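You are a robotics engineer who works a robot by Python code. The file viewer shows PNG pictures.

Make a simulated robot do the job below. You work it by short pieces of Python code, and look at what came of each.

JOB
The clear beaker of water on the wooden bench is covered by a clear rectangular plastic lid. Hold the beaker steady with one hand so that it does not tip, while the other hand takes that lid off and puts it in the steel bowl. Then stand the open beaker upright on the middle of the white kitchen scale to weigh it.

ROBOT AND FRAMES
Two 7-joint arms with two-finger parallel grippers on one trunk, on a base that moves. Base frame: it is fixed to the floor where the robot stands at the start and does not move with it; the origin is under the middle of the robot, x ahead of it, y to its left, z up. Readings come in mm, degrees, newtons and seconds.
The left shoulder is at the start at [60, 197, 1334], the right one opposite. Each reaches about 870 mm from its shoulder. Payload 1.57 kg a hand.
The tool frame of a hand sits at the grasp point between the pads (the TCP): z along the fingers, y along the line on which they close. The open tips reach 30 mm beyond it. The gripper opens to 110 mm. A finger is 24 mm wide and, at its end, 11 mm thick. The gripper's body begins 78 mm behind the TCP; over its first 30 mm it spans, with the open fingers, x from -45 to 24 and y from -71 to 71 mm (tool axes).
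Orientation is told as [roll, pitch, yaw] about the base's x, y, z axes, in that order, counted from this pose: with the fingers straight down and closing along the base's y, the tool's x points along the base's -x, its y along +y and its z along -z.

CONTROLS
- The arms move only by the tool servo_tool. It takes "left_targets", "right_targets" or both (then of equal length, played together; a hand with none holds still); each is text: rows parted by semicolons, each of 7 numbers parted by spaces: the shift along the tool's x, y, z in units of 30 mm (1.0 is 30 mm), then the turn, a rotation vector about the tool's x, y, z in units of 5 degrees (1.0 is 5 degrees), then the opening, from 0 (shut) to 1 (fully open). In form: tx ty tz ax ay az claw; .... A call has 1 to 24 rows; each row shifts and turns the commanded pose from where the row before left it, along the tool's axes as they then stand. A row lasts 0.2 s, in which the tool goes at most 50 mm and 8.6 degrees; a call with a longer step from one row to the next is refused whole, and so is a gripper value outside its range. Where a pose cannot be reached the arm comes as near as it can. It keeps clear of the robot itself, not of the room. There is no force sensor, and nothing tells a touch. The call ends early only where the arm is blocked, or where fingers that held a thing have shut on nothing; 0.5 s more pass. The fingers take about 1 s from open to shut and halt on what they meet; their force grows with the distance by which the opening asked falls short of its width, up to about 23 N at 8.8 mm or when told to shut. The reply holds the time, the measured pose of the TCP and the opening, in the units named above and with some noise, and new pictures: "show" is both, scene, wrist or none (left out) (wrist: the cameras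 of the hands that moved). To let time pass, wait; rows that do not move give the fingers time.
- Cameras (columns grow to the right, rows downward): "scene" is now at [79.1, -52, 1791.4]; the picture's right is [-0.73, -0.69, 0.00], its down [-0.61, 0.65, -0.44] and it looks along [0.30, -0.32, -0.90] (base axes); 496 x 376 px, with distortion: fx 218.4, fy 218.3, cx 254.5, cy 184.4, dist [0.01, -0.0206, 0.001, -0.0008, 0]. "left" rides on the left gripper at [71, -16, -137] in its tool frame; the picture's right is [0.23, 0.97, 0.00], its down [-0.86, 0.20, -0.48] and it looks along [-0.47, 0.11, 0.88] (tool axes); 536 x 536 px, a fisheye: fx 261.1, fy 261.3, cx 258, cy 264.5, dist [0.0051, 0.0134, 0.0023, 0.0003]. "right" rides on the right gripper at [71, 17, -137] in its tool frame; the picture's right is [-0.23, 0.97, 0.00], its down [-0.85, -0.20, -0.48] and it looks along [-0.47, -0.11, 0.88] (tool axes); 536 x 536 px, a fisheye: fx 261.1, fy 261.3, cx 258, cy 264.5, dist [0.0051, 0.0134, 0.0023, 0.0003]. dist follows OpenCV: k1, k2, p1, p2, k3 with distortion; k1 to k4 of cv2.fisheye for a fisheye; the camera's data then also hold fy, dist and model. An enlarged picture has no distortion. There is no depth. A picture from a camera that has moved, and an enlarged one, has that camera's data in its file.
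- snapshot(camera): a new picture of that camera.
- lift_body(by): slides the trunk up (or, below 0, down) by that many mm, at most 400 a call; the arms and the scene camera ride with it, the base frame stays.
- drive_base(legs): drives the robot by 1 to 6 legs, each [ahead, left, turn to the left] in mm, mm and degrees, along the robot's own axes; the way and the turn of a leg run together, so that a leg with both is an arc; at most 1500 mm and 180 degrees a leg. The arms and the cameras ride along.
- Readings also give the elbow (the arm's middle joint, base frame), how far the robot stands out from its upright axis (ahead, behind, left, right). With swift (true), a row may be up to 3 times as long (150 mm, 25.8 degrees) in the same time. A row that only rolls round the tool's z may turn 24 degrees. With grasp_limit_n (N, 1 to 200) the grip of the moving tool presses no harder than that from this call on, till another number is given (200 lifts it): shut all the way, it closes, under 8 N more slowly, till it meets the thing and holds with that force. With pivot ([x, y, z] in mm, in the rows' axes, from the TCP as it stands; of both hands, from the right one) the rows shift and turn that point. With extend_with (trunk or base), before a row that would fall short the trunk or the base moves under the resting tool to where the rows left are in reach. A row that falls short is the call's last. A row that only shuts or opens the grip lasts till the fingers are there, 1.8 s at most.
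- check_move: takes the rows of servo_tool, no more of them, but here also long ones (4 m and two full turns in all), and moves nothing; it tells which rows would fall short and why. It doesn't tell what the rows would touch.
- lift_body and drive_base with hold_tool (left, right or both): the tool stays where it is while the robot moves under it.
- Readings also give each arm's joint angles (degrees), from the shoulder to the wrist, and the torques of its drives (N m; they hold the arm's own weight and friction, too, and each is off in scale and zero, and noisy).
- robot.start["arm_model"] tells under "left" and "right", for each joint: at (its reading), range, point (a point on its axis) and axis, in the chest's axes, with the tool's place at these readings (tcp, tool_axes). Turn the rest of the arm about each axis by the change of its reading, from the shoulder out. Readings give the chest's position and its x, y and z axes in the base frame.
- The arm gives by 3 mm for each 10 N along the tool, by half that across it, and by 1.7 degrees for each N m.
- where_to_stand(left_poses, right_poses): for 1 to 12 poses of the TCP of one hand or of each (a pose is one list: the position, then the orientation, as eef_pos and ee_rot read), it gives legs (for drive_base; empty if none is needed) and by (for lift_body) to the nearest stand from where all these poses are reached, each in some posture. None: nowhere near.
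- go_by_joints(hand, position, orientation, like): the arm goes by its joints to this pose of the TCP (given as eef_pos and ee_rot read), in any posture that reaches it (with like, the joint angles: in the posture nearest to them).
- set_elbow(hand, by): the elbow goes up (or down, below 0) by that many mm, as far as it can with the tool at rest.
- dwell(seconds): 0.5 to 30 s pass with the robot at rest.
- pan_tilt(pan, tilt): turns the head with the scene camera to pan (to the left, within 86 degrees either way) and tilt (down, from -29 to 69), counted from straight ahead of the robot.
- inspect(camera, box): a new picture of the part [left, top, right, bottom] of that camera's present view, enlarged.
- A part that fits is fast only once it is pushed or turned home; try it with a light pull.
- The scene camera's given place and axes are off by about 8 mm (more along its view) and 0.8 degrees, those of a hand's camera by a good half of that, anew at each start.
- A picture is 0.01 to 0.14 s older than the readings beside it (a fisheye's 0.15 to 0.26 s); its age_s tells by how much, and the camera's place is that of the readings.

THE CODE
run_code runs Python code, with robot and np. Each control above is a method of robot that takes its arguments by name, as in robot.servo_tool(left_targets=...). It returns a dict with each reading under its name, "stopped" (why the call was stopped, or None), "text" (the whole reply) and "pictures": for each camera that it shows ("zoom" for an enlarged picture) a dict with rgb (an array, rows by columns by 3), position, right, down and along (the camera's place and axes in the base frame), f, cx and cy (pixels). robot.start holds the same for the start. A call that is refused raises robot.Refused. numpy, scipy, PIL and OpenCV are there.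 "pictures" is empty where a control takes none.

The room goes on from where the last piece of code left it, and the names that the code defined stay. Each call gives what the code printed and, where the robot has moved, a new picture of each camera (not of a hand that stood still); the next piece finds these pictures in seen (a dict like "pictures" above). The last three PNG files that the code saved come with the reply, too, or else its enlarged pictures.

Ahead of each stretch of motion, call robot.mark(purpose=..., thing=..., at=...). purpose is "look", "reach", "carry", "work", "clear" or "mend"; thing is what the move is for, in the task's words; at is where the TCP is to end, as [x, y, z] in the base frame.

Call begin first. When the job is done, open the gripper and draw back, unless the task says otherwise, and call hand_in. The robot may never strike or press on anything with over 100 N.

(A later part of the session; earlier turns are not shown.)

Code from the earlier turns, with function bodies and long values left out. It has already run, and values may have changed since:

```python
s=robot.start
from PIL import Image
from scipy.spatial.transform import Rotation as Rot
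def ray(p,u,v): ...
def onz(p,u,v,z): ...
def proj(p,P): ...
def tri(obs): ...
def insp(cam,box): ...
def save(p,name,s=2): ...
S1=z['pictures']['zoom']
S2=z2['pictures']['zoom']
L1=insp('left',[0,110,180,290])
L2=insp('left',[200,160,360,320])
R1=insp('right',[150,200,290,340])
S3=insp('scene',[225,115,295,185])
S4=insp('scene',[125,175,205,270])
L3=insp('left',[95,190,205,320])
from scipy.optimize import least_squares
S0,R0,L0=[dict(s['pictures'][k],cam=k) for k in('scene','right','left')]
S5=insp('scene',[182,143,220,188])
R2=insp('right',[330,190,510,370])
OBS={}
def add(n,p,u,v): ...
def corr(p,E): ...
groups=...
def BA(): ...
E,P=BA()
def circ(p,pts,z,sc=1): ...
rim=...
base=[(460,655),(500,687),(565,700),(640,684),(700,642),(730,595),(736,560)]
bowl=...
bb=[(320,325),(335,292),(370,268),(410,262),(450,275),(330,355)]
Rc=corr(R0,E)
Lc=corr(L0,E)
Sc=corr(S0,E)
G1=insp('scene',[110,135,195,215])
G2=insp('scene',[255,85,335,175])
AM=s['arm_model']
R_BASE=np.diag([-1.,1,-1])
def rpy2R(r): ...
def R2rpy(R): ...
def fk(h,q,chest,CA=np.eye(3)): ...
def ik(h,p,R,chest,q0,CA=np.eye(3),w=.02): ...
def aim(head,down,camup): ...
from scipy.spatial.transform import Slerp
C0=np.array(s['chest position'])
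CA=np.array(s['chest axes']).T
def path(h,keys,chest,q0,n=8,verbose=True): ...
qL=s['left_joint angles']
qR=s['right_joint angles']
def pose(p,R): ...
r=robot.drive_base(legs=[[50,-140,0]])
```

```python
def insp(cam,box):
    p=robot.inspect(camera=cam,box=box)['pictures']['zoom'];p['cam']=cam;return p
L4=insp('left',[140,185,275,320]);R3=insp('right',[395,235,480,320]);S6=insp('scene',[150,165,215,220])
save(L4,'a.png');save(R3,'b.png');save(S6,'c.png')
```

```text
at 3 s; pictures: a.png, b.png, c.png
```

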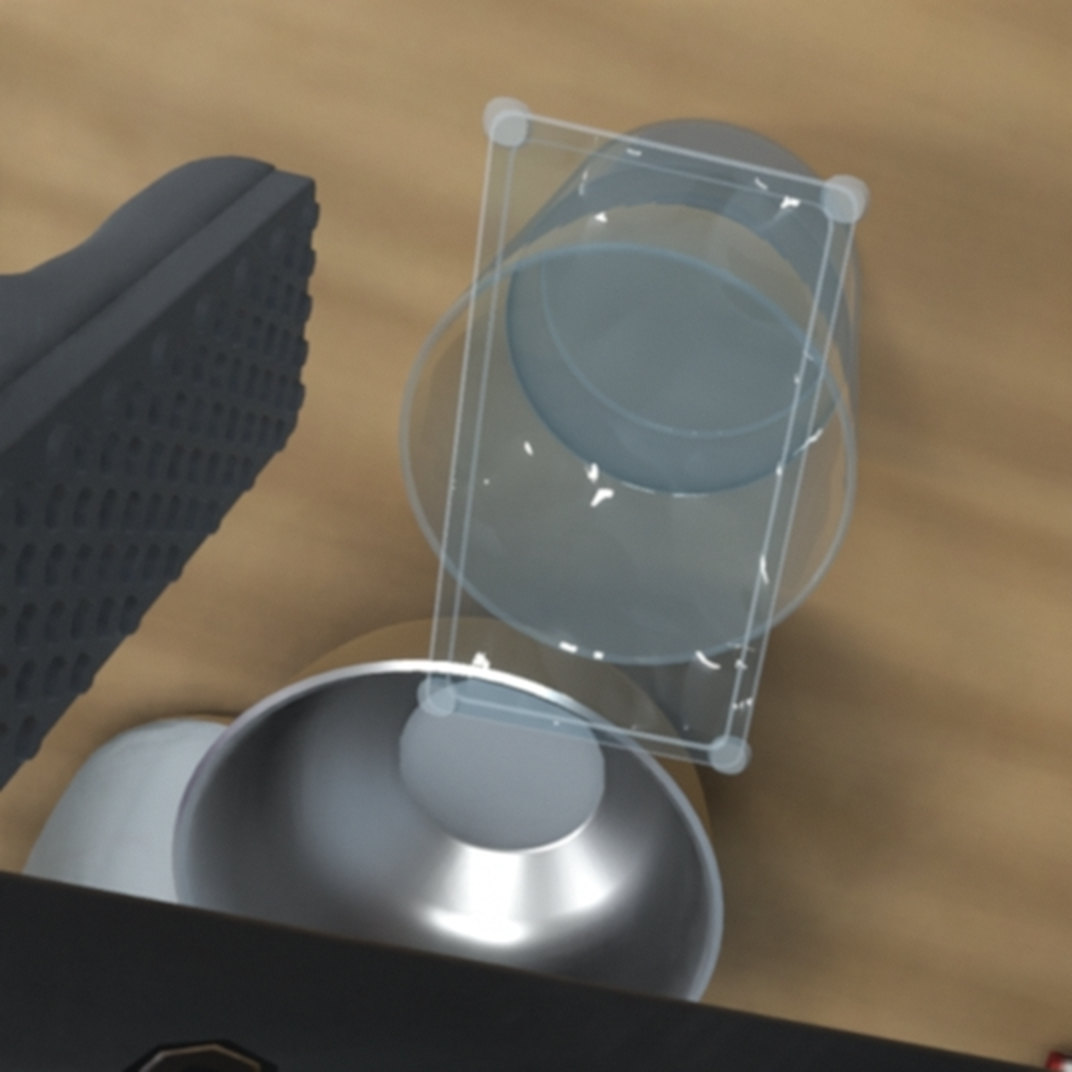

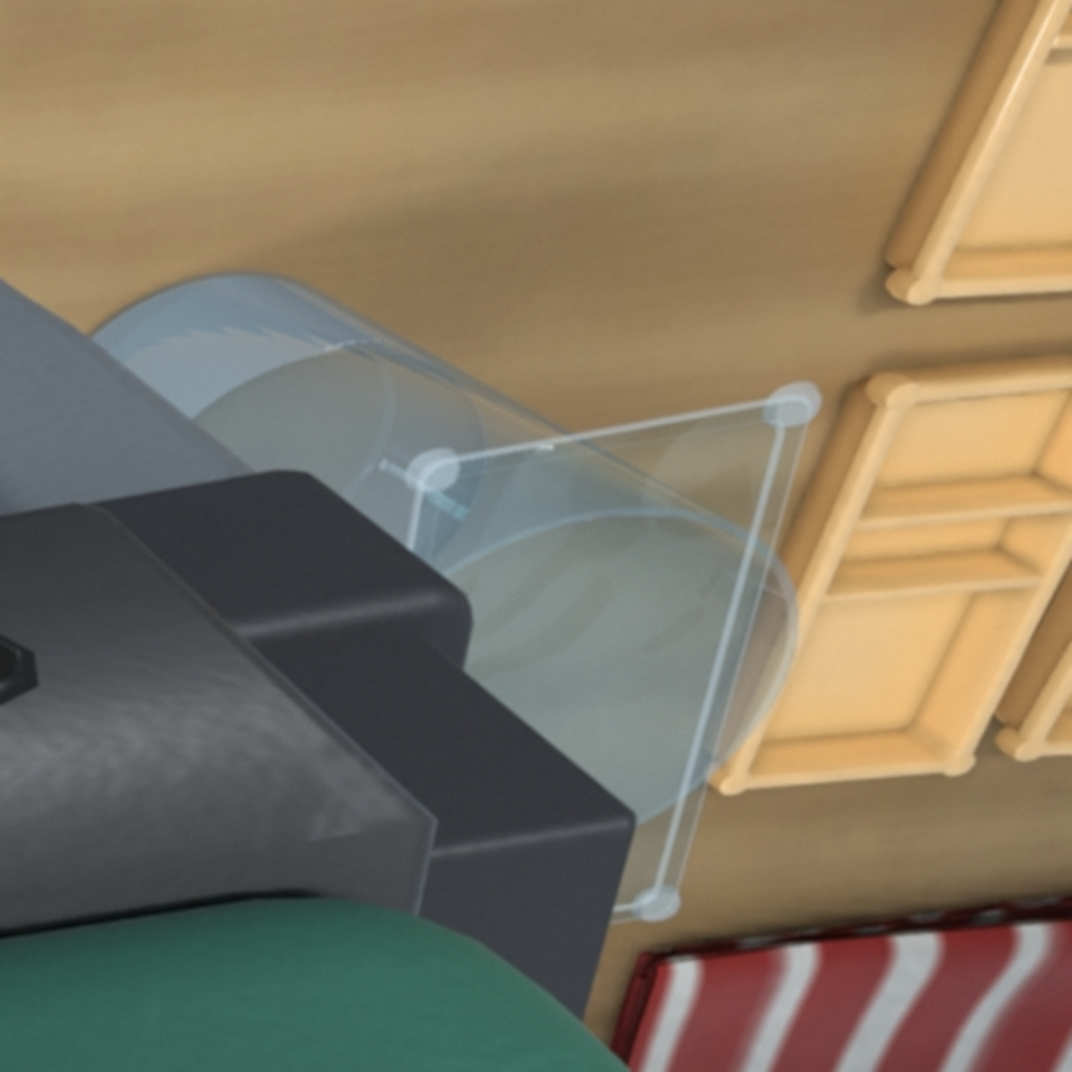

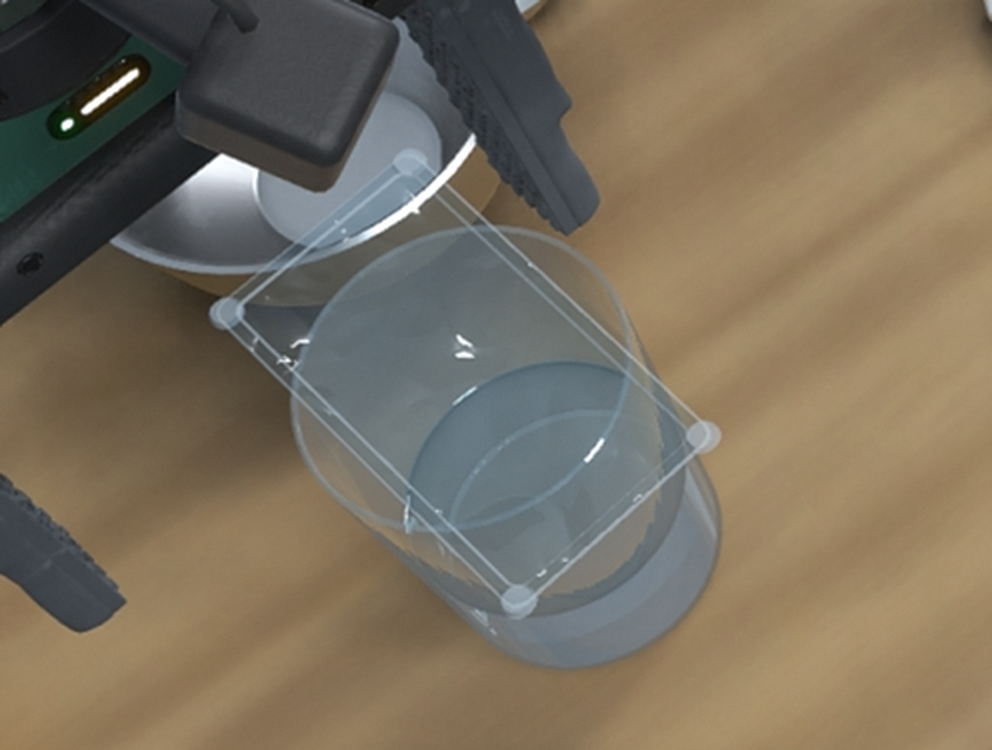

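```python
L5=insp('left',[30,100,170,240]);R4=insp('right',[220,195,340,315]);S7=insp('scene',[205,130,290,200])
save(L5,'a.png');save(R4,'b.png');save(S7,'c.png')
```

```text
at 3 s; pictures: a.png, b.png, c.png
```

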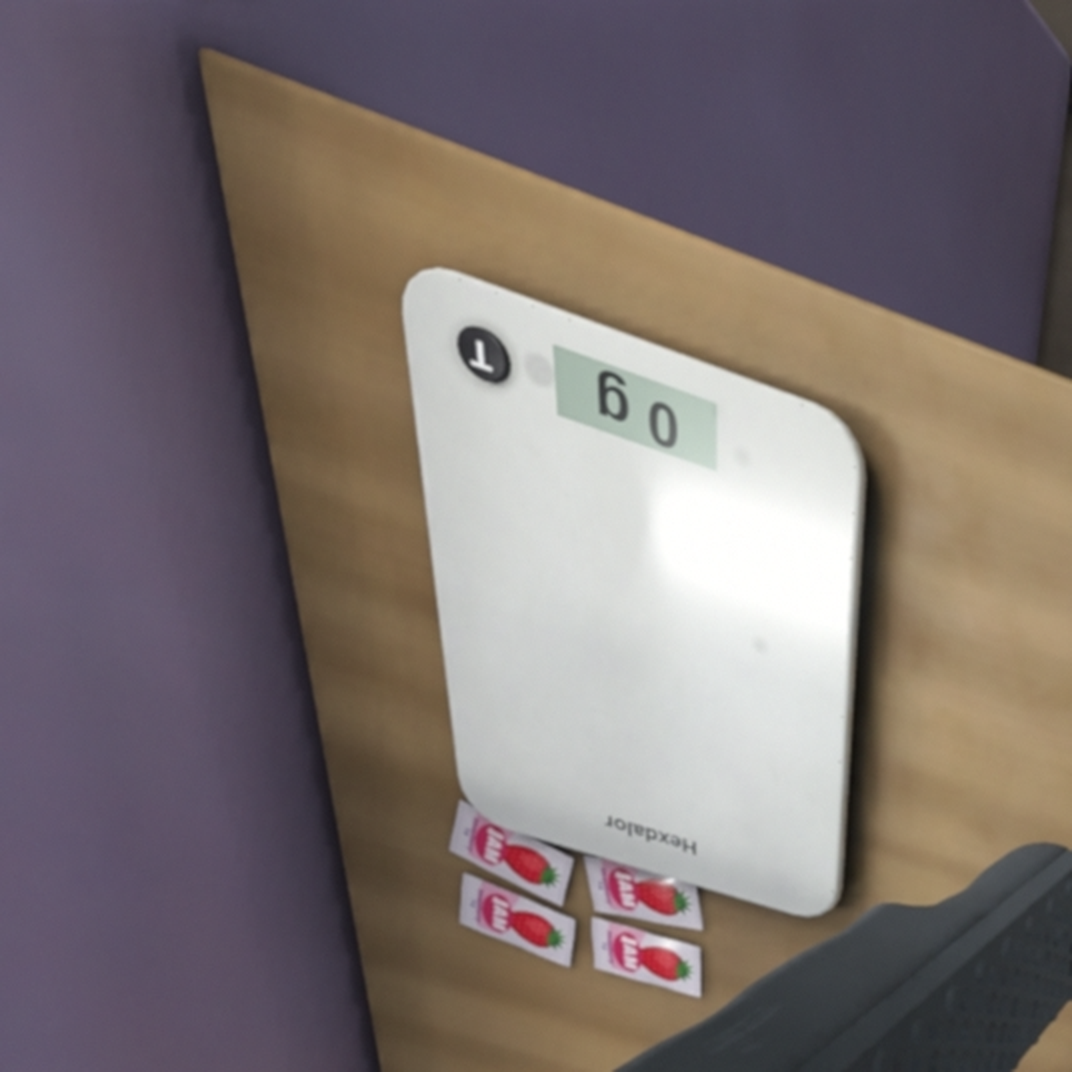

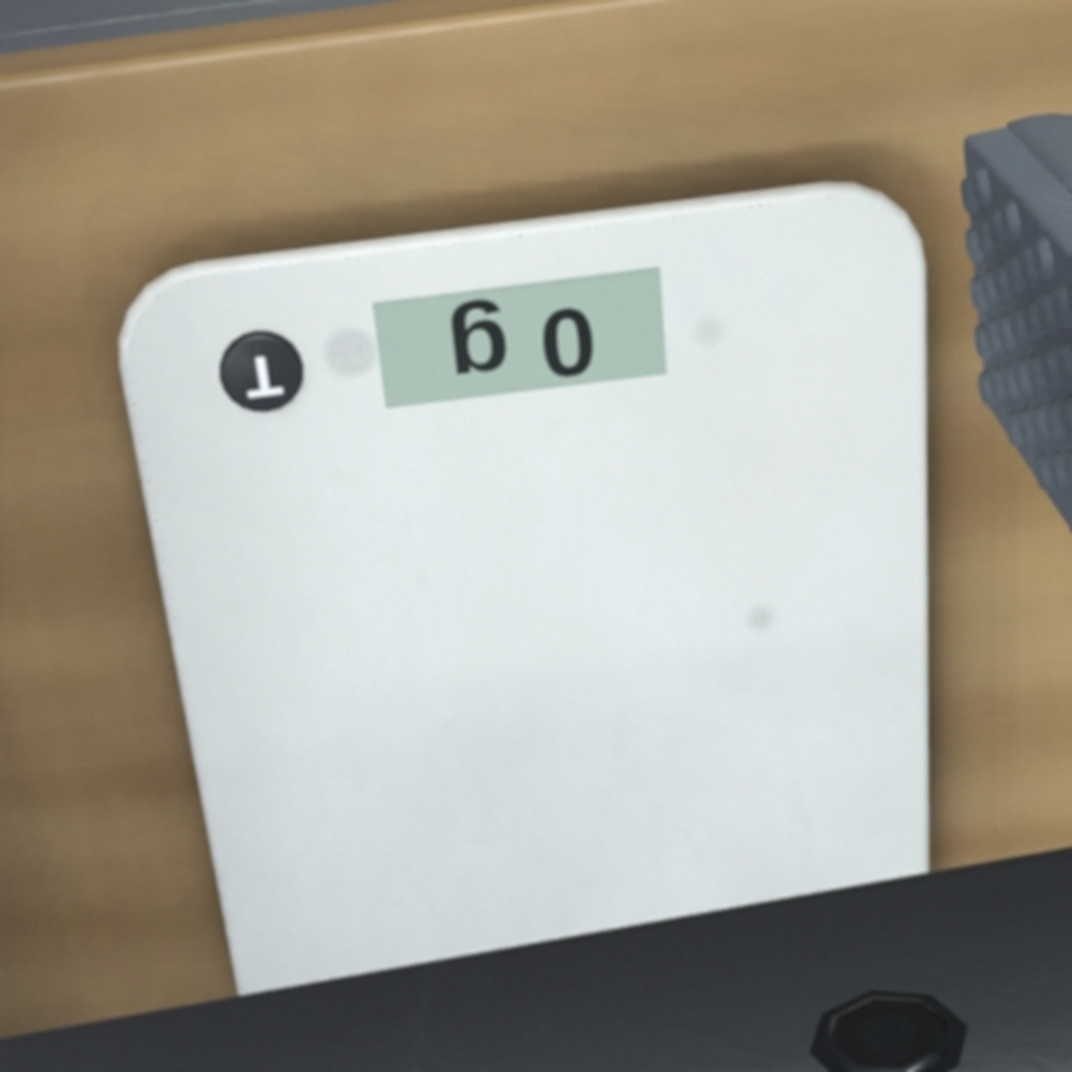

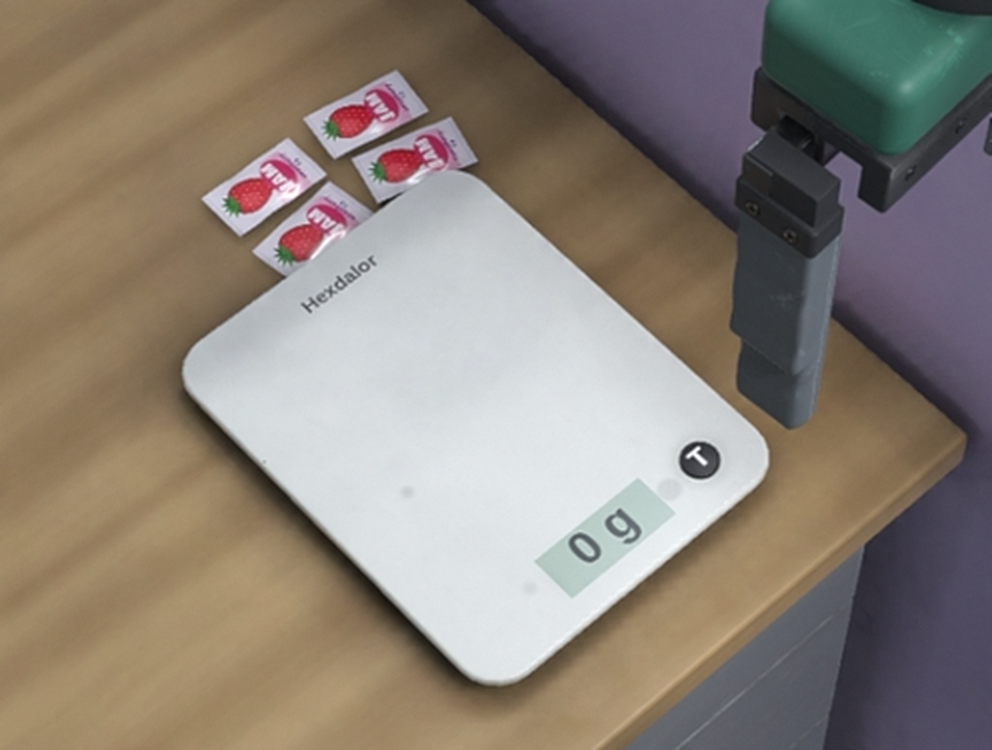

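```python
def add2(n,p,u,v): add(n,p,u/2-.25,v/2-.25)
for n,q in {'lidNR':(507,122),'lidNL':(845,198),'lidFL':(729,754),'lidFR':(438,695)}.items(): add2(n,L4,*q)
for n,q in {'lidNR':(433,470),'lidNL':(792,405),'lidFL':(657,903),'t5':(913,286),'t9':(891,388)}.items(): add2(n,R3,*q)
for n,q in {'lidNR':(702,436),'lidNL':(518,600),'lidFL':(227,313),'lidFR':(409,162)}.items(): add2(n,S6,*q)
for n,q in {'spot':(760,645),'d1':(717,470),'d3':(717,403),'d2':(553,345),'d4':(558,414),'j1':(701,997),'j2':(572,967),'j3':(459,921),'c2':(201,51)}.items(): add2(n,L5,*q)
for n,q in {'spot':(761,617),'d1':(667,373),'d3':(660,267),'d2':(373,303),'d4':(386,408)}.items(): add2(n,R4,*q)
for n,q in {'spot':(407,492),'d1':(535,560),'d3':(571,598),'d2':(676,515),'d4':(640,478),'j1':(201,199),'j2':(303,119),'j3':(397,69),'c2':(967,438)}.items(): add2(n,S7,*q)
E,P=BA()
with np.printoptions(precision=2): print(E)
for k in P: 
    if k[0]!='t': print(k,P[k],tri([(corr(p,E),u,v) for p,u,v in OBS[k]])[1])
rimL=[(405,440),(425,345),(500,272),(610,245),(720,270),(820,360),(852,470),(825,575),(750,640),(650,661),(550,640),(450,565)]
rimR=[(470,562),(550,522),(640,513),(720,525),(780,575),(795,640),(765,715),(705,780),(640,820)]
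rimS=[(295,410),(320,320),(400,250),(490,229),(570,250),(625,320),(625,400),(570,480),(490,520),(410,527),(330,490)]
for zz in (1018,1022,1026,1030): print('rim',zz,circ(S5,rim,zz,2),circ(L4,rimL,zz,2),circ(R3,rimR,zz,2),circ(S6,rimS,zz,2))
bowlL=[(178,860),(195,780),(260,705),(350,670),(440,666),(540,690),(630,745),(695,830),(717,910),(700,985)]
for zz in (950,960,970): print('bowl',zz,circ(S2,bowl,zz,2),circ(L4,bowlL,zz,2))
bbL=[(400,755),(420,805),(470,843),(520,851),(575,833),(604,785),(595,735)]
for zz in (890,895): print('bb',circ(S2,bb,zz,2),circ(L4,bbL,zz,2))
print('base',circ(S5,base,P['j1'][2],2),circ(S6,[(490,640),(530,663),(580,670),(640,655),(695,610),(720,550),(716,510)],P['j1'][2],2))
```

```text
cost 73.34011372434429 239
{'scene': array([ 3.32, -7.36, -7.36,  0.44, -0.36,  1.31]), 'left': array([ 4.23,  2.95, 11.27,  0.07, -0.85,  0.21]), 'right': array([-4.34, -2.74, -6.59,  0.24, -0.16,  0.15])}
corner [454.7 140.6 882.1] [4.6, 1.5, 3.2]
spot [ 529.7 -514.3  901.6] [0.9, 0.1, 1.8, 0.9, 0.4, 2.0]
d1 [ 465.1 -526.   902. ] [0.9, 0.5, 2.5, 0.2, 0.3, 1.2]
d2 [ 435.1 -583.9  901.6] [1.0, 0.0, 1.3, 0.4, 1.3]
d3 [ 440.9 -523.3  901.9] [0.6, 0.4, 1.8, 0.3, 0.3, 1.5]
d4 [ 458.8 -586.7  902. ] [0.3, 0.5, 0.3, 0.3, 1.0]
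c2 [ 369.7 -708.3  883. ] [1.6, 1.2, 4.3, 1.3, 2.1]
j1 [ 723.  -571.2  884.4] [2.3, 1.5, 1.3, 2.1]
j2 [ 719.9 -636.9  884.4] [2.2, 1.2, 1.0, 2.0]
j3 [ 705.3 -689.2  885.8] [2.0, 1.0, 0.9, 1.7]
lidNR [ 534.3 -297.8 1016.2] [2.5, 1.2, 0.4, 0.1, 2.1]
lidFL [ 669.4 -230.7 1016.1] [2.4, 1.0, 1.2, 0.1, 2.8]
lidNL [ 534.7 -230.5 1016.6] [1.8, 0.4, 0.5, 2.4]
lidFR [ 668.4 -299.1 1016.4] [1.1, 1.3, 1.5]
rim 1018 (array([ 600.4, -266. ]), np.float64(48.7), 0.42) (array([ 600.8, -264.5]), np.float64(48.1), 0.35) (array([ 600.2, -266.2]), np.float64(47.9), 0.59) (array([ 600.8, -261.9]), np.float64(48.3), 0.41)
rim 1022 (array([ 597.7, -264.9]), np.float64(48.5), 0.42) (array([ 598.9, -264.2]), np.float64(47.5), 0.35) (array([ 596.2, -269.7]), np.float64(47.3), 0.58) (array([ 598.4, -261.6]), np.float64(48.1), 0.41)
rim 1026 (array([ 595.1, -263.9]), np.float64(48.2), 0.41) (array([ 597.1, -263.8]), np.float64(47.0), 0.34) (array([ 592.3, -273.2]), np.float64(46.7), 0.58) (array([ 596. , -261.3]), np.float64(47.8), 0.4)
rim 1030 (array([ 592.4, -262.8]), np.float64(48.0), 0.41) (array([ 595.2, -263.4]), np.float64(46.5), 0.34) (array([ 588.4, -276.7]), np.float64(46.1), 0.57) (array([ 593.6, -261. ]), np.float64(47.6), 0.4)
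bowl 950 (array([ 777.8, -303.1]), np.float64(77.3), 0.51) (array([ 777.5, -302.7]), np.float64(76.7), 0.32)
bowl 960 (array([ 769.6, -300.2]), np.float64(76.4), 0.51) (array([ 769.6, -301. ]), np.float64(75.0), 0.31)
bowl 970 (array([ 761.4, -297.3]), np.float64(75.5), 0.5) (array([ 761.7, -299.4]), np.float64(73.2), 0.3)
bb (array([ 769.8, -299.1]), np.float64(31.8), 0.44) (array([ 770.5, -300.4]), np.float64(32.0), 0.21)
bb (array([ 766. , -297.7]), np.float64(31.7), 0.43) (array([ 767.1, -299.7]), np.float64(31.6), 0.2)
base (array([ 601.9, -265.9]), np.float64(44.0), 0.23) (array([ 599.8, -260.4]), np.float64(42.4), 0.34)
at 3 s; pictures: none, as the robot has not moved
```

```python
for p in (S0,R0,L0,S1,S2,S3,S4,S5,L1,L2,L3,R1,R2): p['old']=True
def corr(p,E):
    e=E[p['cam']]
    Rm=np.stack([p['right'],p['down'],p['along']],1)
    q=dict(p); pos=np.array(p['position'])+Rm@e[:3]
    R2_=Rm@Rot.from_rotvec(np.radians(e[3:])).as_matrix()
    if p.get('old'):
        b=E['base'];Rb=Rot.from_rotvec([0,0,np.radians(b[2])]).as_matrix();pos=Rb@pos+[b[0],b[1],0];R2_=Rb@R2_
    q['position']=pos;q['right'],q['down'],q['along']=R2_.T
    return q
EXTRA=[]
def BA():
    names=list(OBS)
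    x0=np.concatenate([np.zeros(27)]+[P[n] if n in P else tri(OBS[n])[0] for n in names])
    def un(x): return {'scene':x[:6],'left':x[6:12],'right':x[12:18],'base':x[18:21],'tip':x[21:27]},dict(zip(names,x[27:].reshape(-1,3)))
    def res(x):
        E,P=un(x);r=[]
        r+=list(E['scene']/[5,5,8,.5,.5,.5]);r+=list(E['left']/[3,3,4,.3,.3,.3]);r+=list(E['right']/[3,3,4,.3,.3,.3]);r+=list(E['base']/[5,5,.4]);r+=list(E['tip']/[2,1,1,2,1,1])
        C={}
        for n in names:
            for p,u,v in OBS[n]:
                if id(p) not in C: C[id(p)]=corr(p,E)
                sg=max(1.0,p['f']/600)*(3 if n in('corner','c2') else 1.5 if n[0]=='t' else 1)
                r+=list((proj(C[id(p)],P[n])[0]-[u,v])/sg)
        for g in groups:
            zs=np.array([P[n][2] for n in g]); r+=list((zs-zs.mean())/(2 if 'c2' in g else .7))
        for f in EXTRA: r+=list(f(E,P))
        return np.array(r)
    o=least_squares(res,x0); E_,P_=un(o.x); print('cost',o.cost,len(o.fun))
    return E_,P_
E,P=BA()
with np.printoptions(precision=2): print(E)
for k in P: 
    if k[0]!='t': print(k,P[k],tri([(corr(p,E),u,v) for p,u,v in OBS[k]])[1])
FT=[insp('left',[140,190,200,250]),insp('left',[312,232,372,292]),insp('right',[150,230,210,290]),insp('right',[310,195,370,255])]
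Image.fromarray(np.vstack([np.hstack([FT[0]['rgb'],FT[1]['rgb']]),np.hstack([FT[2]['rgb'],FT[3]['rgb']])])).save('a.png')
r1=r
for p,sg in zip(FT,(-1,1,-1,1)):
    h=p['cam'];T=np.array(r[h+'_eef_pos']);R=rpy2R(r[h+'_ee_rot'])
    print(h,sg,proj(corr(p,E),[T+R@[x,sg*55.1,30] for x in(10,-10)]).ravel())
```

```text
cost 54.699381615619096 248
{'scene': array([ 3.85, -8.76,  4.07,  0.47, -0.52,  0.82]), 'left': array([ 2.69,  0.22,  8.26,  0.11, -0.61, -0.21]), 'right': array([-0.71, -1.07, -7.17,  0.16,  0.13, -0.26]), 'base': array([ 0.38, -3.27, -0.09]), 'tip': array([-0., -0.,  0., -0.,  0., -0.])}
corner [447.4 127.9 897.3] [4.8, 2.0, 3.1]
spot [ 525.9 -509.6  913.9] [0.7, 0.2, 1.8, 0.7, 0.2, 2.1]
d1 [ 462.9 -521.5  914.3] [0.7, 0.3, 2.5, 0.3, 0.2, 1.3]
d2 [ 434.1 -578.4  913.9] [0.6, 0.3, 1.2, 0.3, 1.2]
d3 [ 439.2 -519.1  914.2] [0.6, 0.3, 1.8, 0.2, 0.3, 1.7]
d4 [ 457.2 -580.9  914.3] [0.1, 0.3, 0.2, 0.3, 0.9]
c2 [ 371.1 -698.3  898. ] [1.7, 0.8, 4.6, 1.4, 2.4]
j1 [ 714.  -562.3  898.8] [2.6, 1.3, 1.0, 2.2]
j2 [ 711.6 -626.3  898.8] [2.5, 1.0, 0.7, 2.1]
j3 [ 697.7 -677.4  900.2] [2.3, 0.7, 0.5, 2.0]
lidNR [ 528.8 -298.  1025.9] [2.6, 1.0, 0.3, 0.2, 2.1]
lidFL [ 660.1 -231.4 1025.9] [2.5, 0.9, 0.9, 0.2, 2.7]
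lidNL [ 528.6 -232.2 1026.1] [1.9, 0.1, 0.4, 2.2]
lidFR [ 659.7 -298.1 1026.1] [1.2, 1.2, 1.4]
left -1 [367.2 233.7 349.1 448.8]
left 1 [231.7 164.7 150.3 356.7]
right -1 [321.9 192.7 393.1 369.9]
right 1 [191.  235.3 208.9 435.7]
at 3 s; pictures: a.png
```

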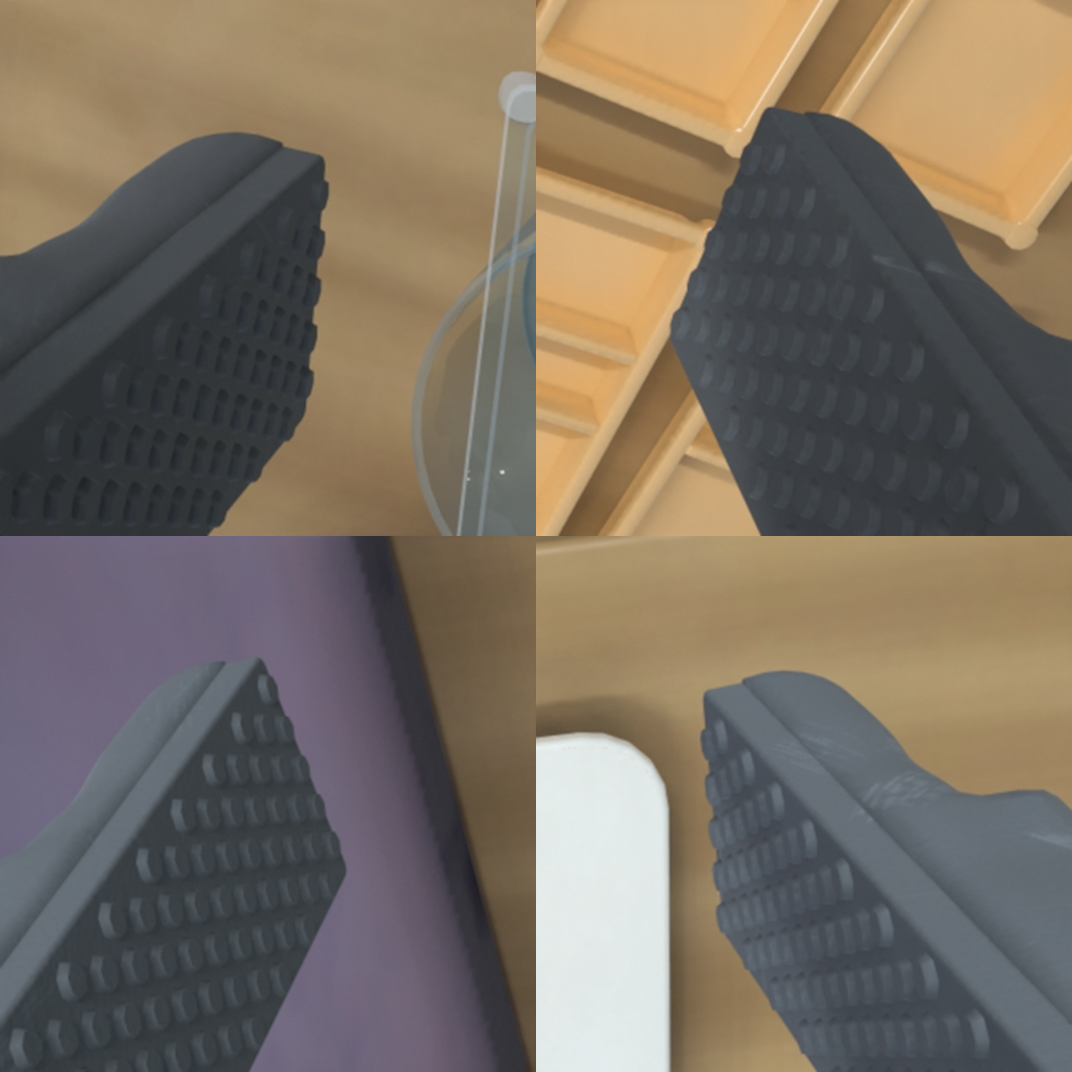

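```python
tipobs=[[(322,157),(304,400)],[(231,108),(137,335)],[(261,123),(346,336)],[(170,156),(183,386)]]
def tipres(E,P):
    out=[];t=E['tip']
    for p,sg,ob in zip(FT,(-1,1,-1,1),tipobs):
        h=p['cam'];T=np.array(r1[h+'_eef_pos']);R=rpy2R(r1[h+'_ee_rot'])
        d=proj(corr(p,E),[T+R@[x*(11+t[0]),sg*(55.5+t[1]),30+t[2]] for x in(1,-1)])-np.array(ob)
        out+=list((d/[[4,4],[5,10]]).ravel())
    return out
EXTRA[:]=[tipres]
E,P=BA()
with np.printoptions(precision=2): print(E,np.array(tipres(E,P)))
for k in P: 
    if k[0]!='t': print(k,P[k],tri([(corr(p,E),u,v) for p,u,v in OBS[k]])[1])
for zz in (1018,1022,1026,1030): print('rim',zz,circ(S5,rim,zz,2),circ(L4,rimL,zz,2),circ(R3,rimR,zz,2),circ(S6,rimS,zz,2))
for h,p in (('left',L4),('right',R3)):
    T=np.array(r1[h+'_eef_pos']);R=rpy2R(r1[h+'_ee_rot']);print(h,R.T@(p['position']-T),100*R.T@p['along'])
```

```text
cost 61.37762296948928 264
{'scene': array([ 1.52, -8.88,  4.91,  0.59, -0.75,  0.66]), 'left': array([ 4.78,  3.72, 10.32, -0.06, -0.57, -0.45]), 'right': array([ 2.67,  3.96, -5.11,  0.15,  0.24, -0.47]), 'base': array([-0.23, -3.3 , -0.09]), 'tip': array([ 0.38,  0.67,  0.22, -0.  , -0.  , -0.  ])} [ 0.22  0.11 -0.01  0.84  0.04 -0.3  -0.05 -0.57  0.02  0.1  -0.21 -0.59
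 -0.6   0.37  1.09  0.57]
corner [450.7 130.4 898.3] [4.8, 1.9, 3.1]
spot [ 532.1 -506.6  914.1] [0.6, 0.2, 1.8, 0.7, 0.3, 2.1]
d1 [ 469.  -518.7  914.5] [0.7, 0.3, 2.4, 0.3, 0.2, 1.3]
d2 [ 440.4 -575.7  914.1] [0.6, 0.3, 1.1, 0.3, 1.2]
d3 [ 445.4 -516.4  914.4] [0.6, 0.3, 1.8, 0.2, 0.3, 1.6]
d4 [ 463.6 -578.2  914.5] [0.2, 0.3, 0.1, 0.3, 0.9]
c2 [ 378.1 -695.   898.9] [1.6, 0.8, 4.7, 1.4, 2.4]
j1 [ 720.4 -558.4  899.9] [2.5, 1.3, 1.0, 2.2]
j2 [ 718.2 -622.5  899.9] [2.4, 1.0, 0.6, 2.1]
j3 [ 704.5 -673.6  901.3] [2.3, 0.7, 0.5, 1.9]
lidNR [ 533.7 -294.8 1026.3] [2.6, 1.1, 0.2, 0.2, 2.0]
lidFL [ 664.9 -227.7 1026.4] [2.5, 0.9, 0.8, 0.3, 2.6]
lidNL [ 533.3 -229.1 1026.7] [1.8, 0.1, 0.5, 2.2]
lidFR [ 664.7 -294.4 1026.6] [1.1, 1.1, 1.3]
rim 1018 (array([ 604.5, -265.8]), np.float64(48.2), 0.39) (array([ 603. , -262.2]), np.float64(48.3), 0.35) (array([ 607.8, -254.3]), np.float64(48.4), 0.6) (array([ 604. , -259.8]), np.float64(47.8), 0.4)
rim 1022 (array([ 601.8, -264.8]), np.float64(48.0), 0.39) (array([ 601.1, -261.8]), np.float64(47.8), 0.34) (array([ 603.9, -257.8]), np.float64(47.8), 0.6) (array([ 601.6, -259.5]), np.float64(47.5), 0.4)
rim 1026 (array([ 599.1, -263.7]), np.float64(47.7), 0.39) (array([ 599.2, -261.5]), np.float64(47.3), 0.34) (array([ 599.9, -261.4]), np.float64(47.2), 0.59) (array([ 599.2, -259.2]), np.float64(47.3), 0.39)
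rim 1030 (array([ 596.4, -262.7]), np.float64(47.5), 0.39) (array([ 597.4, -261.2]), np.float64(46.7), 0.34) (array([ 596., -265.]), np.float64(46.6), 0.58) (array([ 596.8, -258.9]), np.float64(47.0), 0.39)
left [  73.   -18.  -136.8] [-46.6  10.8  87.8]
right [  72.6   15.8 -136.5] [-46.6 -10.9  87.8]
at 3 s; pictures: none, as the robot has not moved
```

```python
from scipy.spatial import cKDTree
def cur(h,r): return np.array(r[h+'_eef_pos'],float),rpy2R(r[h+'_ee_rot'])
def rows(p0,R0,poses):
    out=[]
    for p,R,g in poses:
        t=R0.T@(np.array(p)-p0)/30;a=np.degrees(Rot.from_matrix(R0.T@R).as_rotvec())/5
        out.append(' '.join('%.4f'%x for x in [*t,*a,g]));p0,R0=np.array(p,float),R
    return '; '.join(out)
def ease(n,k=.25):
    t=(np.arange(n)+.5)/n;v=np.minimum(1,np.minimum(t,1-t)/k);return np.cumsum(v)/v.sum()
def bez(ps,t):
    ps=[np.array(p,float) for p in ps]
    while len(ps)>1: ps=[a+(b-a)*t for a,b in zip(ps,ps[1:])]
    return ps[0]
def curve(ps,Ra,Rb,g0,g1,n,k=.25):
    sl=Slerp([0,1],Rot.from_matrix([Ra,Rb]))
    return [(bez(ps,t),sl(min(t,1)).as_matrix(),g0+(g1-g0)*min(t,1)) for t in ease(n,k)]
def boxp(x,y,z,d=6):
    ax=[np.linspace(a,b,max(2,int(abs(b-a)/d)+1)) for a,b in (x,y,z)]
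    G=np.stack(np.meshgrid(*ax,indexing='ij'),-1);m=np.ones(G.shape[:3],bool);m[1:-1,1:-1,1:-1]=False
    return G[m]
def cyl(c,r0,r1,z0,z1,d=5):
    return np.array([[c[0]+r*np.cos(a),c[1]+r*np.sin(a),z] for z,r in zip(np.linspace(z0,z1,int(abs(z1-z0)/d)+1),np.linspace(r0,r1,int(abs(z1-z0)/d)+1)) for a in np.linspace(0,6.283,60)])
def hand(h,p,R,g,fing=True):
    w=g*55;cy=-16 if h=='left' else 17
    parts=[boxp((-25,25),(-74,74),(-150,-78)),boxp((-55,-25),(-40,40),(-160,-90)),boxp((45,100),(cy-22,cy+22),(-170,-125)),cyl((0,0),48,52,-290,-150,10)]
    for sg in(1,-1):
        parts+=[boxp((-15,15),(sg*w,sg*(w+30)),(-100,-55))]
        if fing: parts+=[boxp((-12,12),(sg*w,sg*(w+11)),(0,30),3),boxp((-13,13),(sg*w,sg*(w+20)),(-55,0))]
    return np.vstack(parts)@R.T+p
BK=np.array([599.3,-261.5]);ZB=895
ENV={'beaker':cyl(BK,43,48.5,ZB,1025),'lid':boxp((529,669),(-298.5,-224.5),(1025,1029),4),'bowl':cyl((768,-297),55,77,ZB+10,962),'scale':boxp((425,655),(-645,-458),(900,915),10)}
TREE={k:cKDTree(v) for k,v in ENV.items()}
def clear(h,poses,fing=True):
    o={k:min(t.query(hand(h,*q,fing))[0].min() for q in poses) for k,t in TREE.items()}
    o['zmin']=min(hand(h,*q)[:,2].min() for q in poses);return {k:round(float(v),1) for k,v in o.items()}
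RL=aim(-60,15,True);GL=np.array([*BK,958.]);preL=GL-95*RL[:,2]
RR=aim(0,90,False);GR=np.array([648,-261,1048.]);preR=GR+[0,0,55]
pL,RL0=cur('left',r);pR,RR0=cur('right',r)
pl=curve([pL,[490,-130,1170],preL-90*RL[:,2],preL],RL0,RL,1,1,22,.2)
pr=curve([pR,[480,-500,1230],preR+[-20,-20,110],preR],RR0,RR,1,.85,22,.3)
print(clear('left',pl),clear('right',pr))
print('hands',min(cKDTree(hand('left',*a)).query(hand('right',*b))[0].min() for a,b in list(zip(pl,pr))+[((GL,RL,1),(GR,RR,.85))]))
print(clear('left',[(GL,RL,1)]),clear('left',[(GL,RL,.8)],False))
print(robot.check_move(left_targets=rows(pL,RL0,pl+[(GL,RL,1),(np.array([540,-552,1000]),RL,1)]))['text'])
print(robot.check_move(left_targets=rows(pL,RL0,pl+[(GL,RL,1),(GL,RL,1)]),right_targets=rows(pR,RR0,pr+[(GR,RR,.85),(np.array([815,-297,1000]),aim(0,50,False),.85)]))['text'])
C1=np.array(r['chest position']);CA=np.array(r['chest axes']).T
path('left',[(a,b) for a,b,c in pl[3::3]]+[(GL,RL),([540,-552,980],RL)],C1,r['left_joint angles'],n=3);
```

```text
{'beaker': 34.4, 'lid': 37.5, 'bowl': 111.3, 'scale': 225.8, 'zmin': 952.8} {'beaker': 49.2, 'lid': 45.0, 'bowl': 115.5, 'scale': 210.6, 'zmin': 1073.0}
hands 35.66851218284208
{'beaker': 8.9, 'lid': 22.4, 'bowl': 27.0, 'scale': 142.8, 'zmin': 928.2} {'beaker': 19.3, 'lid': 22.4, 'bowl': 99.3, 'scale': 213.1, 'zmin': 928.2}
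every row is in reach
every row is in reach
  left [-20.3  26.6  10.2  94.5   5.2  58.8  36.9] err 0.0 elbow [ 268.7  -11.8 1598.2] wrist [ 511.3 -159.6 1470.6]
  left [ -6.1  30.4  12.9 104.6  23.8  47.9  28.4] err 0.0 elbow [ 296.1   25.5 1586.7] wrist [ 524.7  -67.5 1396.7]
  left [  8.9  41.   19.1 109.8  42.4  40.1  16.6] err 0.0 elbow [ 339.1   77.4 1548.8] wrist [ 521.9    6.3 1306.9]
  left [ 22.2  56.9  26.5 110.3  59.2  34.9   4.5] err 0.0 elbow [ 373.7  144.  1479.7] wrist [ 504.3   52.5 1212.2]
  left [ 32.   74.9  33.  107.9  75.7  32.1  -7.7] err 0.0 elbow [ 382.   200.4 1388.6] wrist [ 476.3   63.8 1125.1]
  left [ 36.3  90.8  38.  105.   94.2  33.4 -20.4] err 0.0 elbow [ 373.5  220.4 1304.6] wrist [ 446.5   39.  1062.2]
  left [ 36.5  95.9  39.8 104.1 101.7  35.3 -25. ] err 0.0 elbow [ 370.3  218.2 1277.7] wrist [ 436.    21.2 1045.6]
  left [ 22.3 103.2  45.9  86.7 104.7  31.7 -21.8] err 0.0 elbow [ 395.   143.6 1241.6] wrist [ 481.9  -58.3 1021. ]
  left [-26.7 108.1  58.5  52.5 144.5  29.2 -40.4] err 0.0 elbow [ 356.4 -102.6 1221.8] wrist [ 422.6 -348.8 1043. ]
at 3 s; pictures: scene
```

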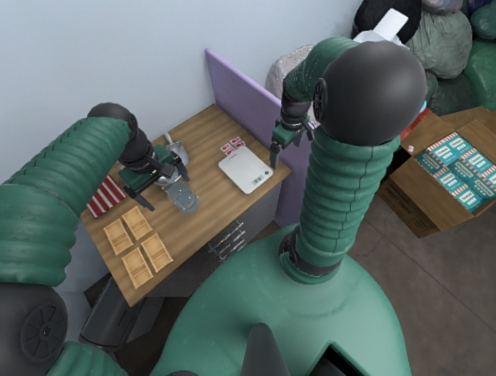

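```python
def steps(txt):
    a=np.array([[float(x) for x in q.split()] for q in txt.split(';')]);return (np.linalg.norm(a[:,:3],axis=1).max()*30).round(1),(np.linalg.norm(a[:,3:6],axis=1).max()*5).round(1)
tl=rows(pL,RL0,pl);tr=rows(pR,RR0,pr);print(steps(tl),steps(tr))
robot.mark(purpose='reach',thing='clear beaker of water',at=list(map(float,GL)))
r=robot.servo_tool(left_targets=tl,right_targets=tr)
print(r['text']);print(preL,R2rpy(RL),preR)
```

```text
(np.float64(21.7), np.float64(7.6)) (np.float64(35.0), np.float64(0.0))
clock: 8.5
left_eef_pos: [550.9, -179.7, 984.8]
left_ee_rot: [-0.1, 75.2, 119.9]
left_gripper_width: 110.4
left_joint angles: [37.4, 95.7, 40.1, 105.5, 102.4, 35.0, -26.6]
left_joint torques: [0.11, -11.56, 6.43, 0.6, -0.27, 1.2, -0.03]
left_elbow: [366.7, 223.6, 1279.0]
right_eef_pos: [646.5, -255.8, 1104.0]
right_ee_rot: [-0.1, 0.0, -0.2]
right_gripper_width: 94.0
right_joint angles: [-8.4, 51.6, 0.4, 73.9, -0.6, 54.4, 9.2]
right_joint torques: [-0.62, -15.97, -0.03, -4.51, -0.05, 0.07, -0.09]
right_elbow: [373.2, -299.1, 1500.0]
left joints allow a turn about the tool's z of: [180.0, -200.0]
right joints allow a turn about the tool's z of: [170.0, -210.0]
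trunk travel left (down, up): [-830.0, 160.0]
robot x, y, heading: [49.4, -143.6, 0.2]
stands out: [642.0, 323.0, 445.0, 309.0]
chest position: [54.1, -141.5, 1335.4]
chest axes: [[1.0, 0.0016, -0.0027], [-0.0016, 1.0, -0.0006], [0.0027, 0.0006, 1.0]]
head pan, tilt: [-46.7, 63.5]
[ 553.4 -182.   982.6] [ -0.  75. 120.] [ 648. -261. 1103.]
at 9 s; pictures: scene, right, left
```

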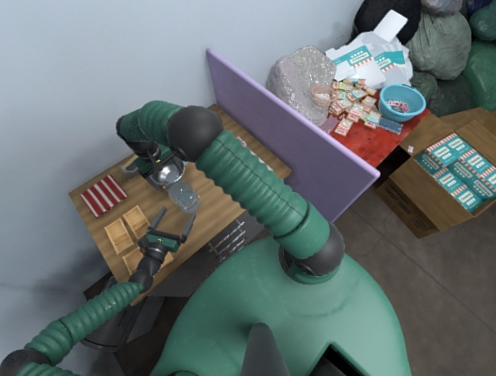

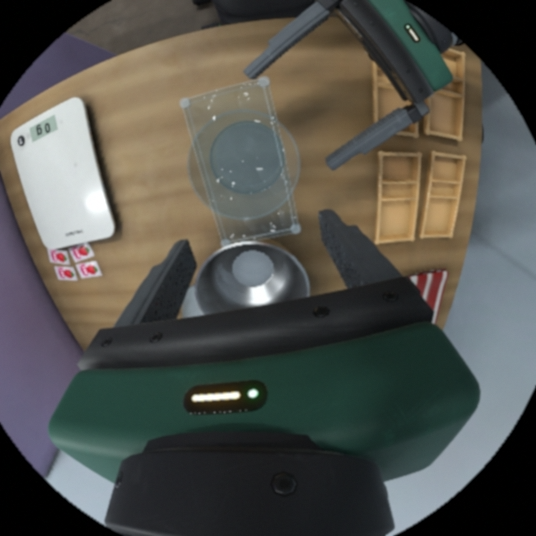

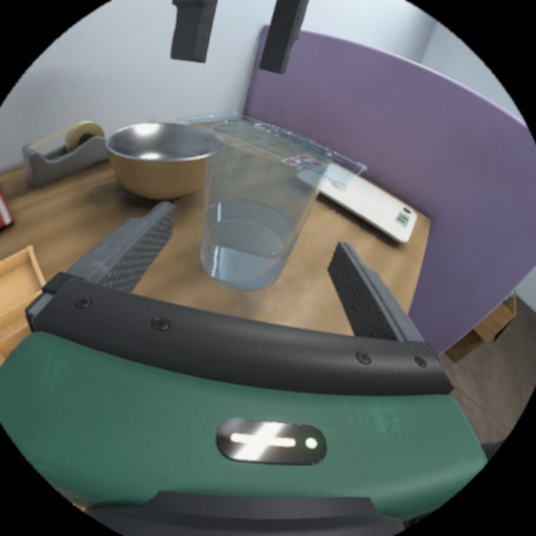

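```python
r2=r
L6=insp('left',[165,90,380,305]);R5=insp('right',[150,65,340,255]);L7=insp('left',[95,90,235,230])
save(L6,'a.png');save(R5,'b.png');save(L7,'c.png')
```

```text
at 9 s; pictures: a.png, b.png, c.png
```

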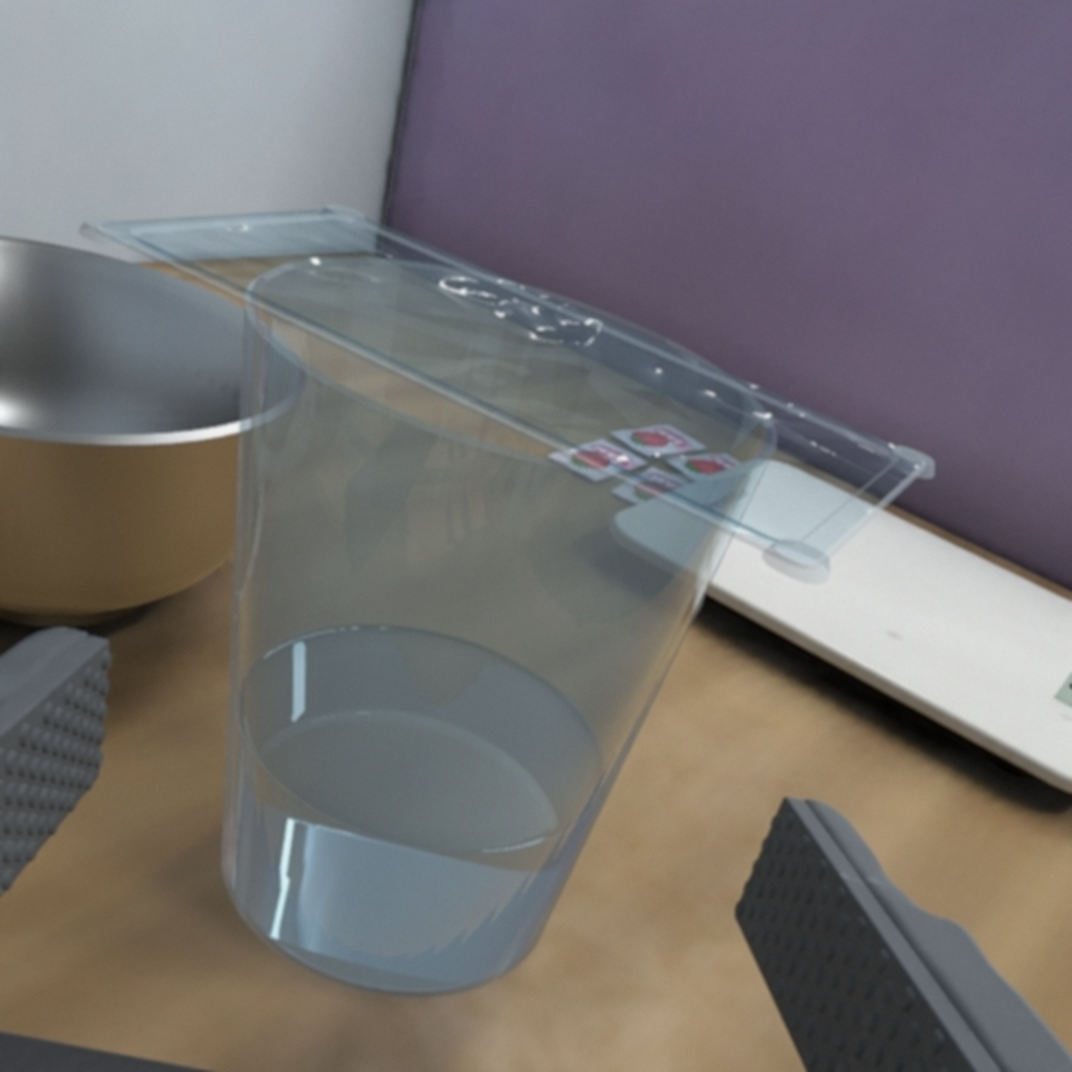

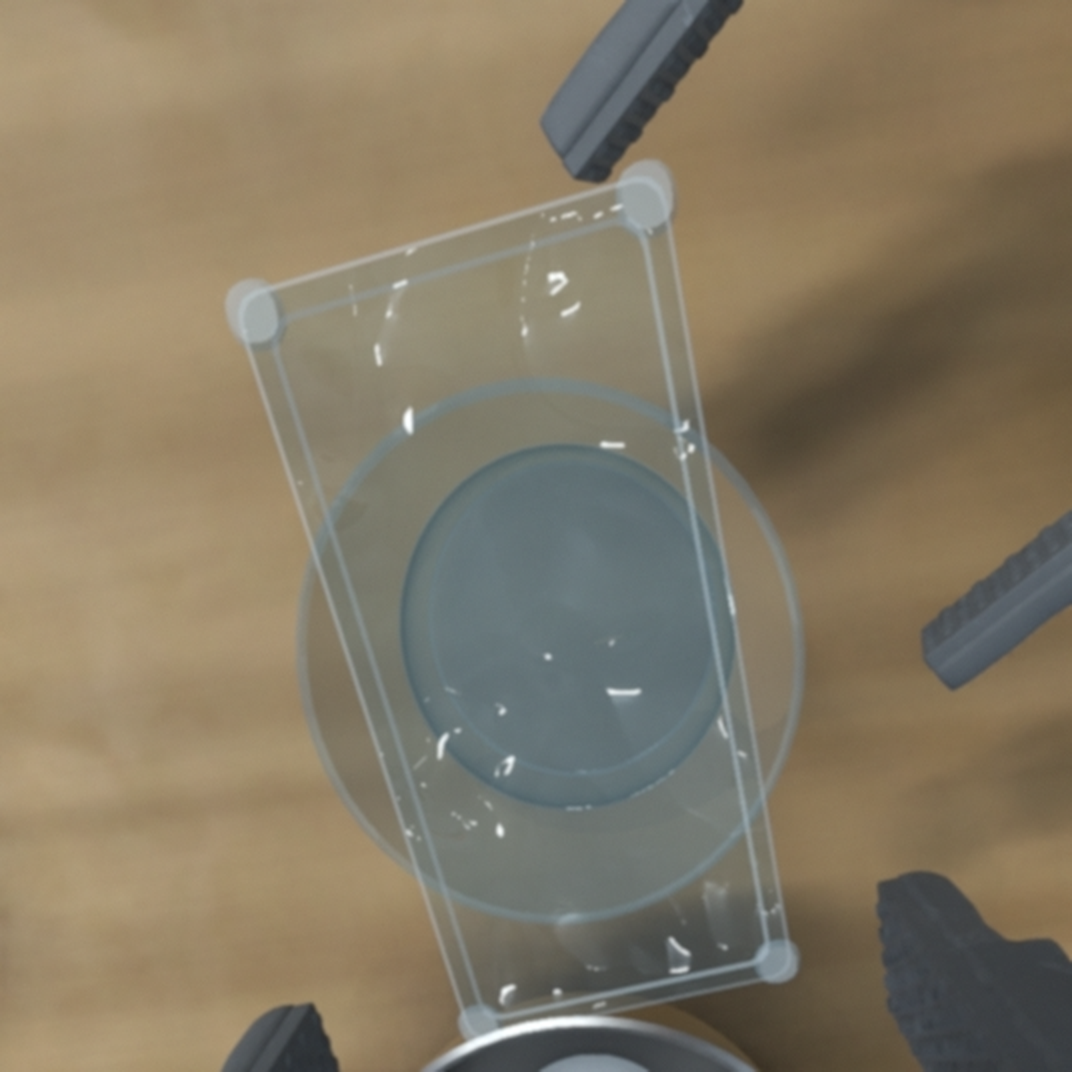

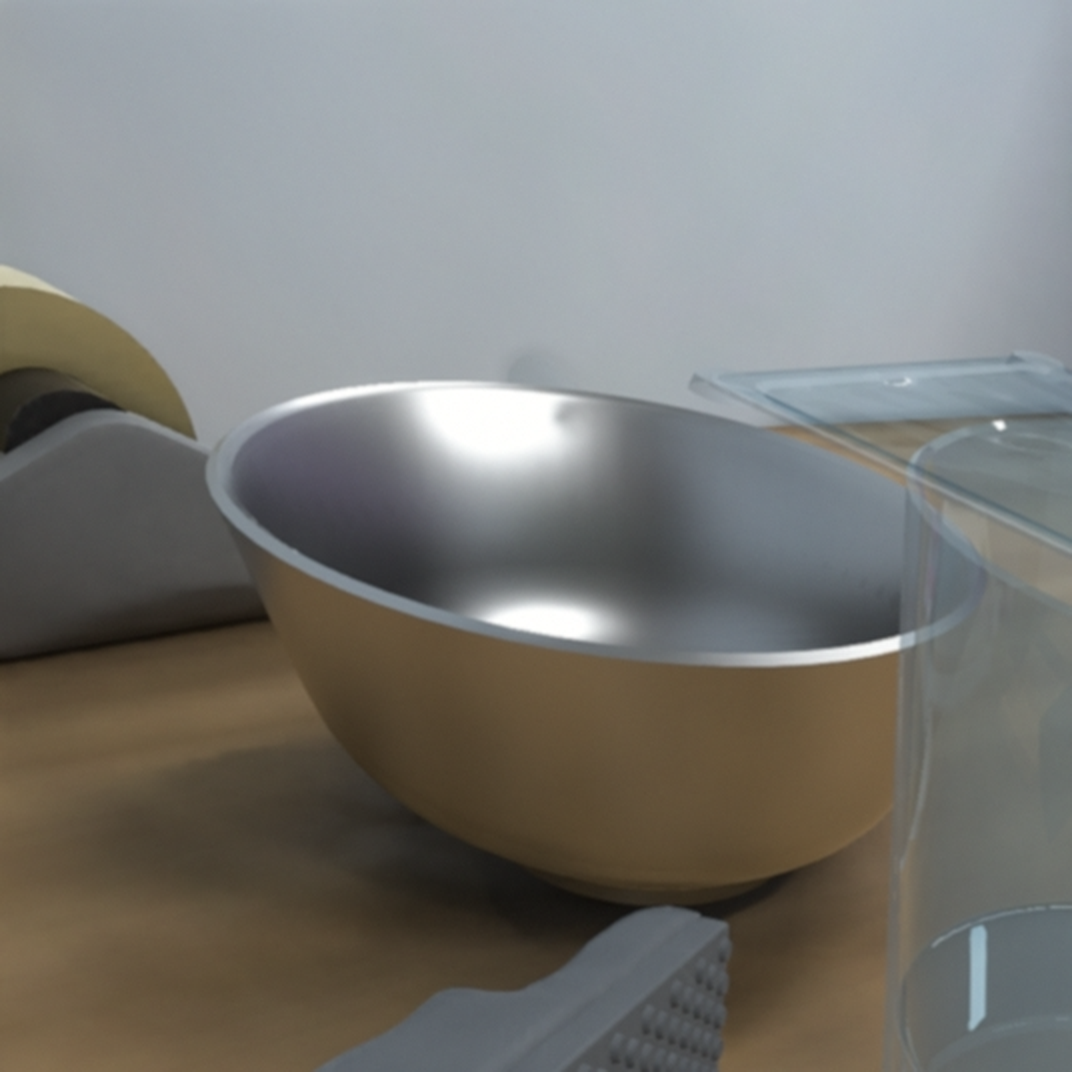

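```python
L8=insp('left',[330,160,440,270]);R6=insp('right',[0,90,170,290]);R7=insp('right',[185,210,320,345])
save(L8,'a.png');save(R6,'b.png');save(R7,'c.png')
```

```text
at 9 s; pictures: a.png, b.png, c.png
```

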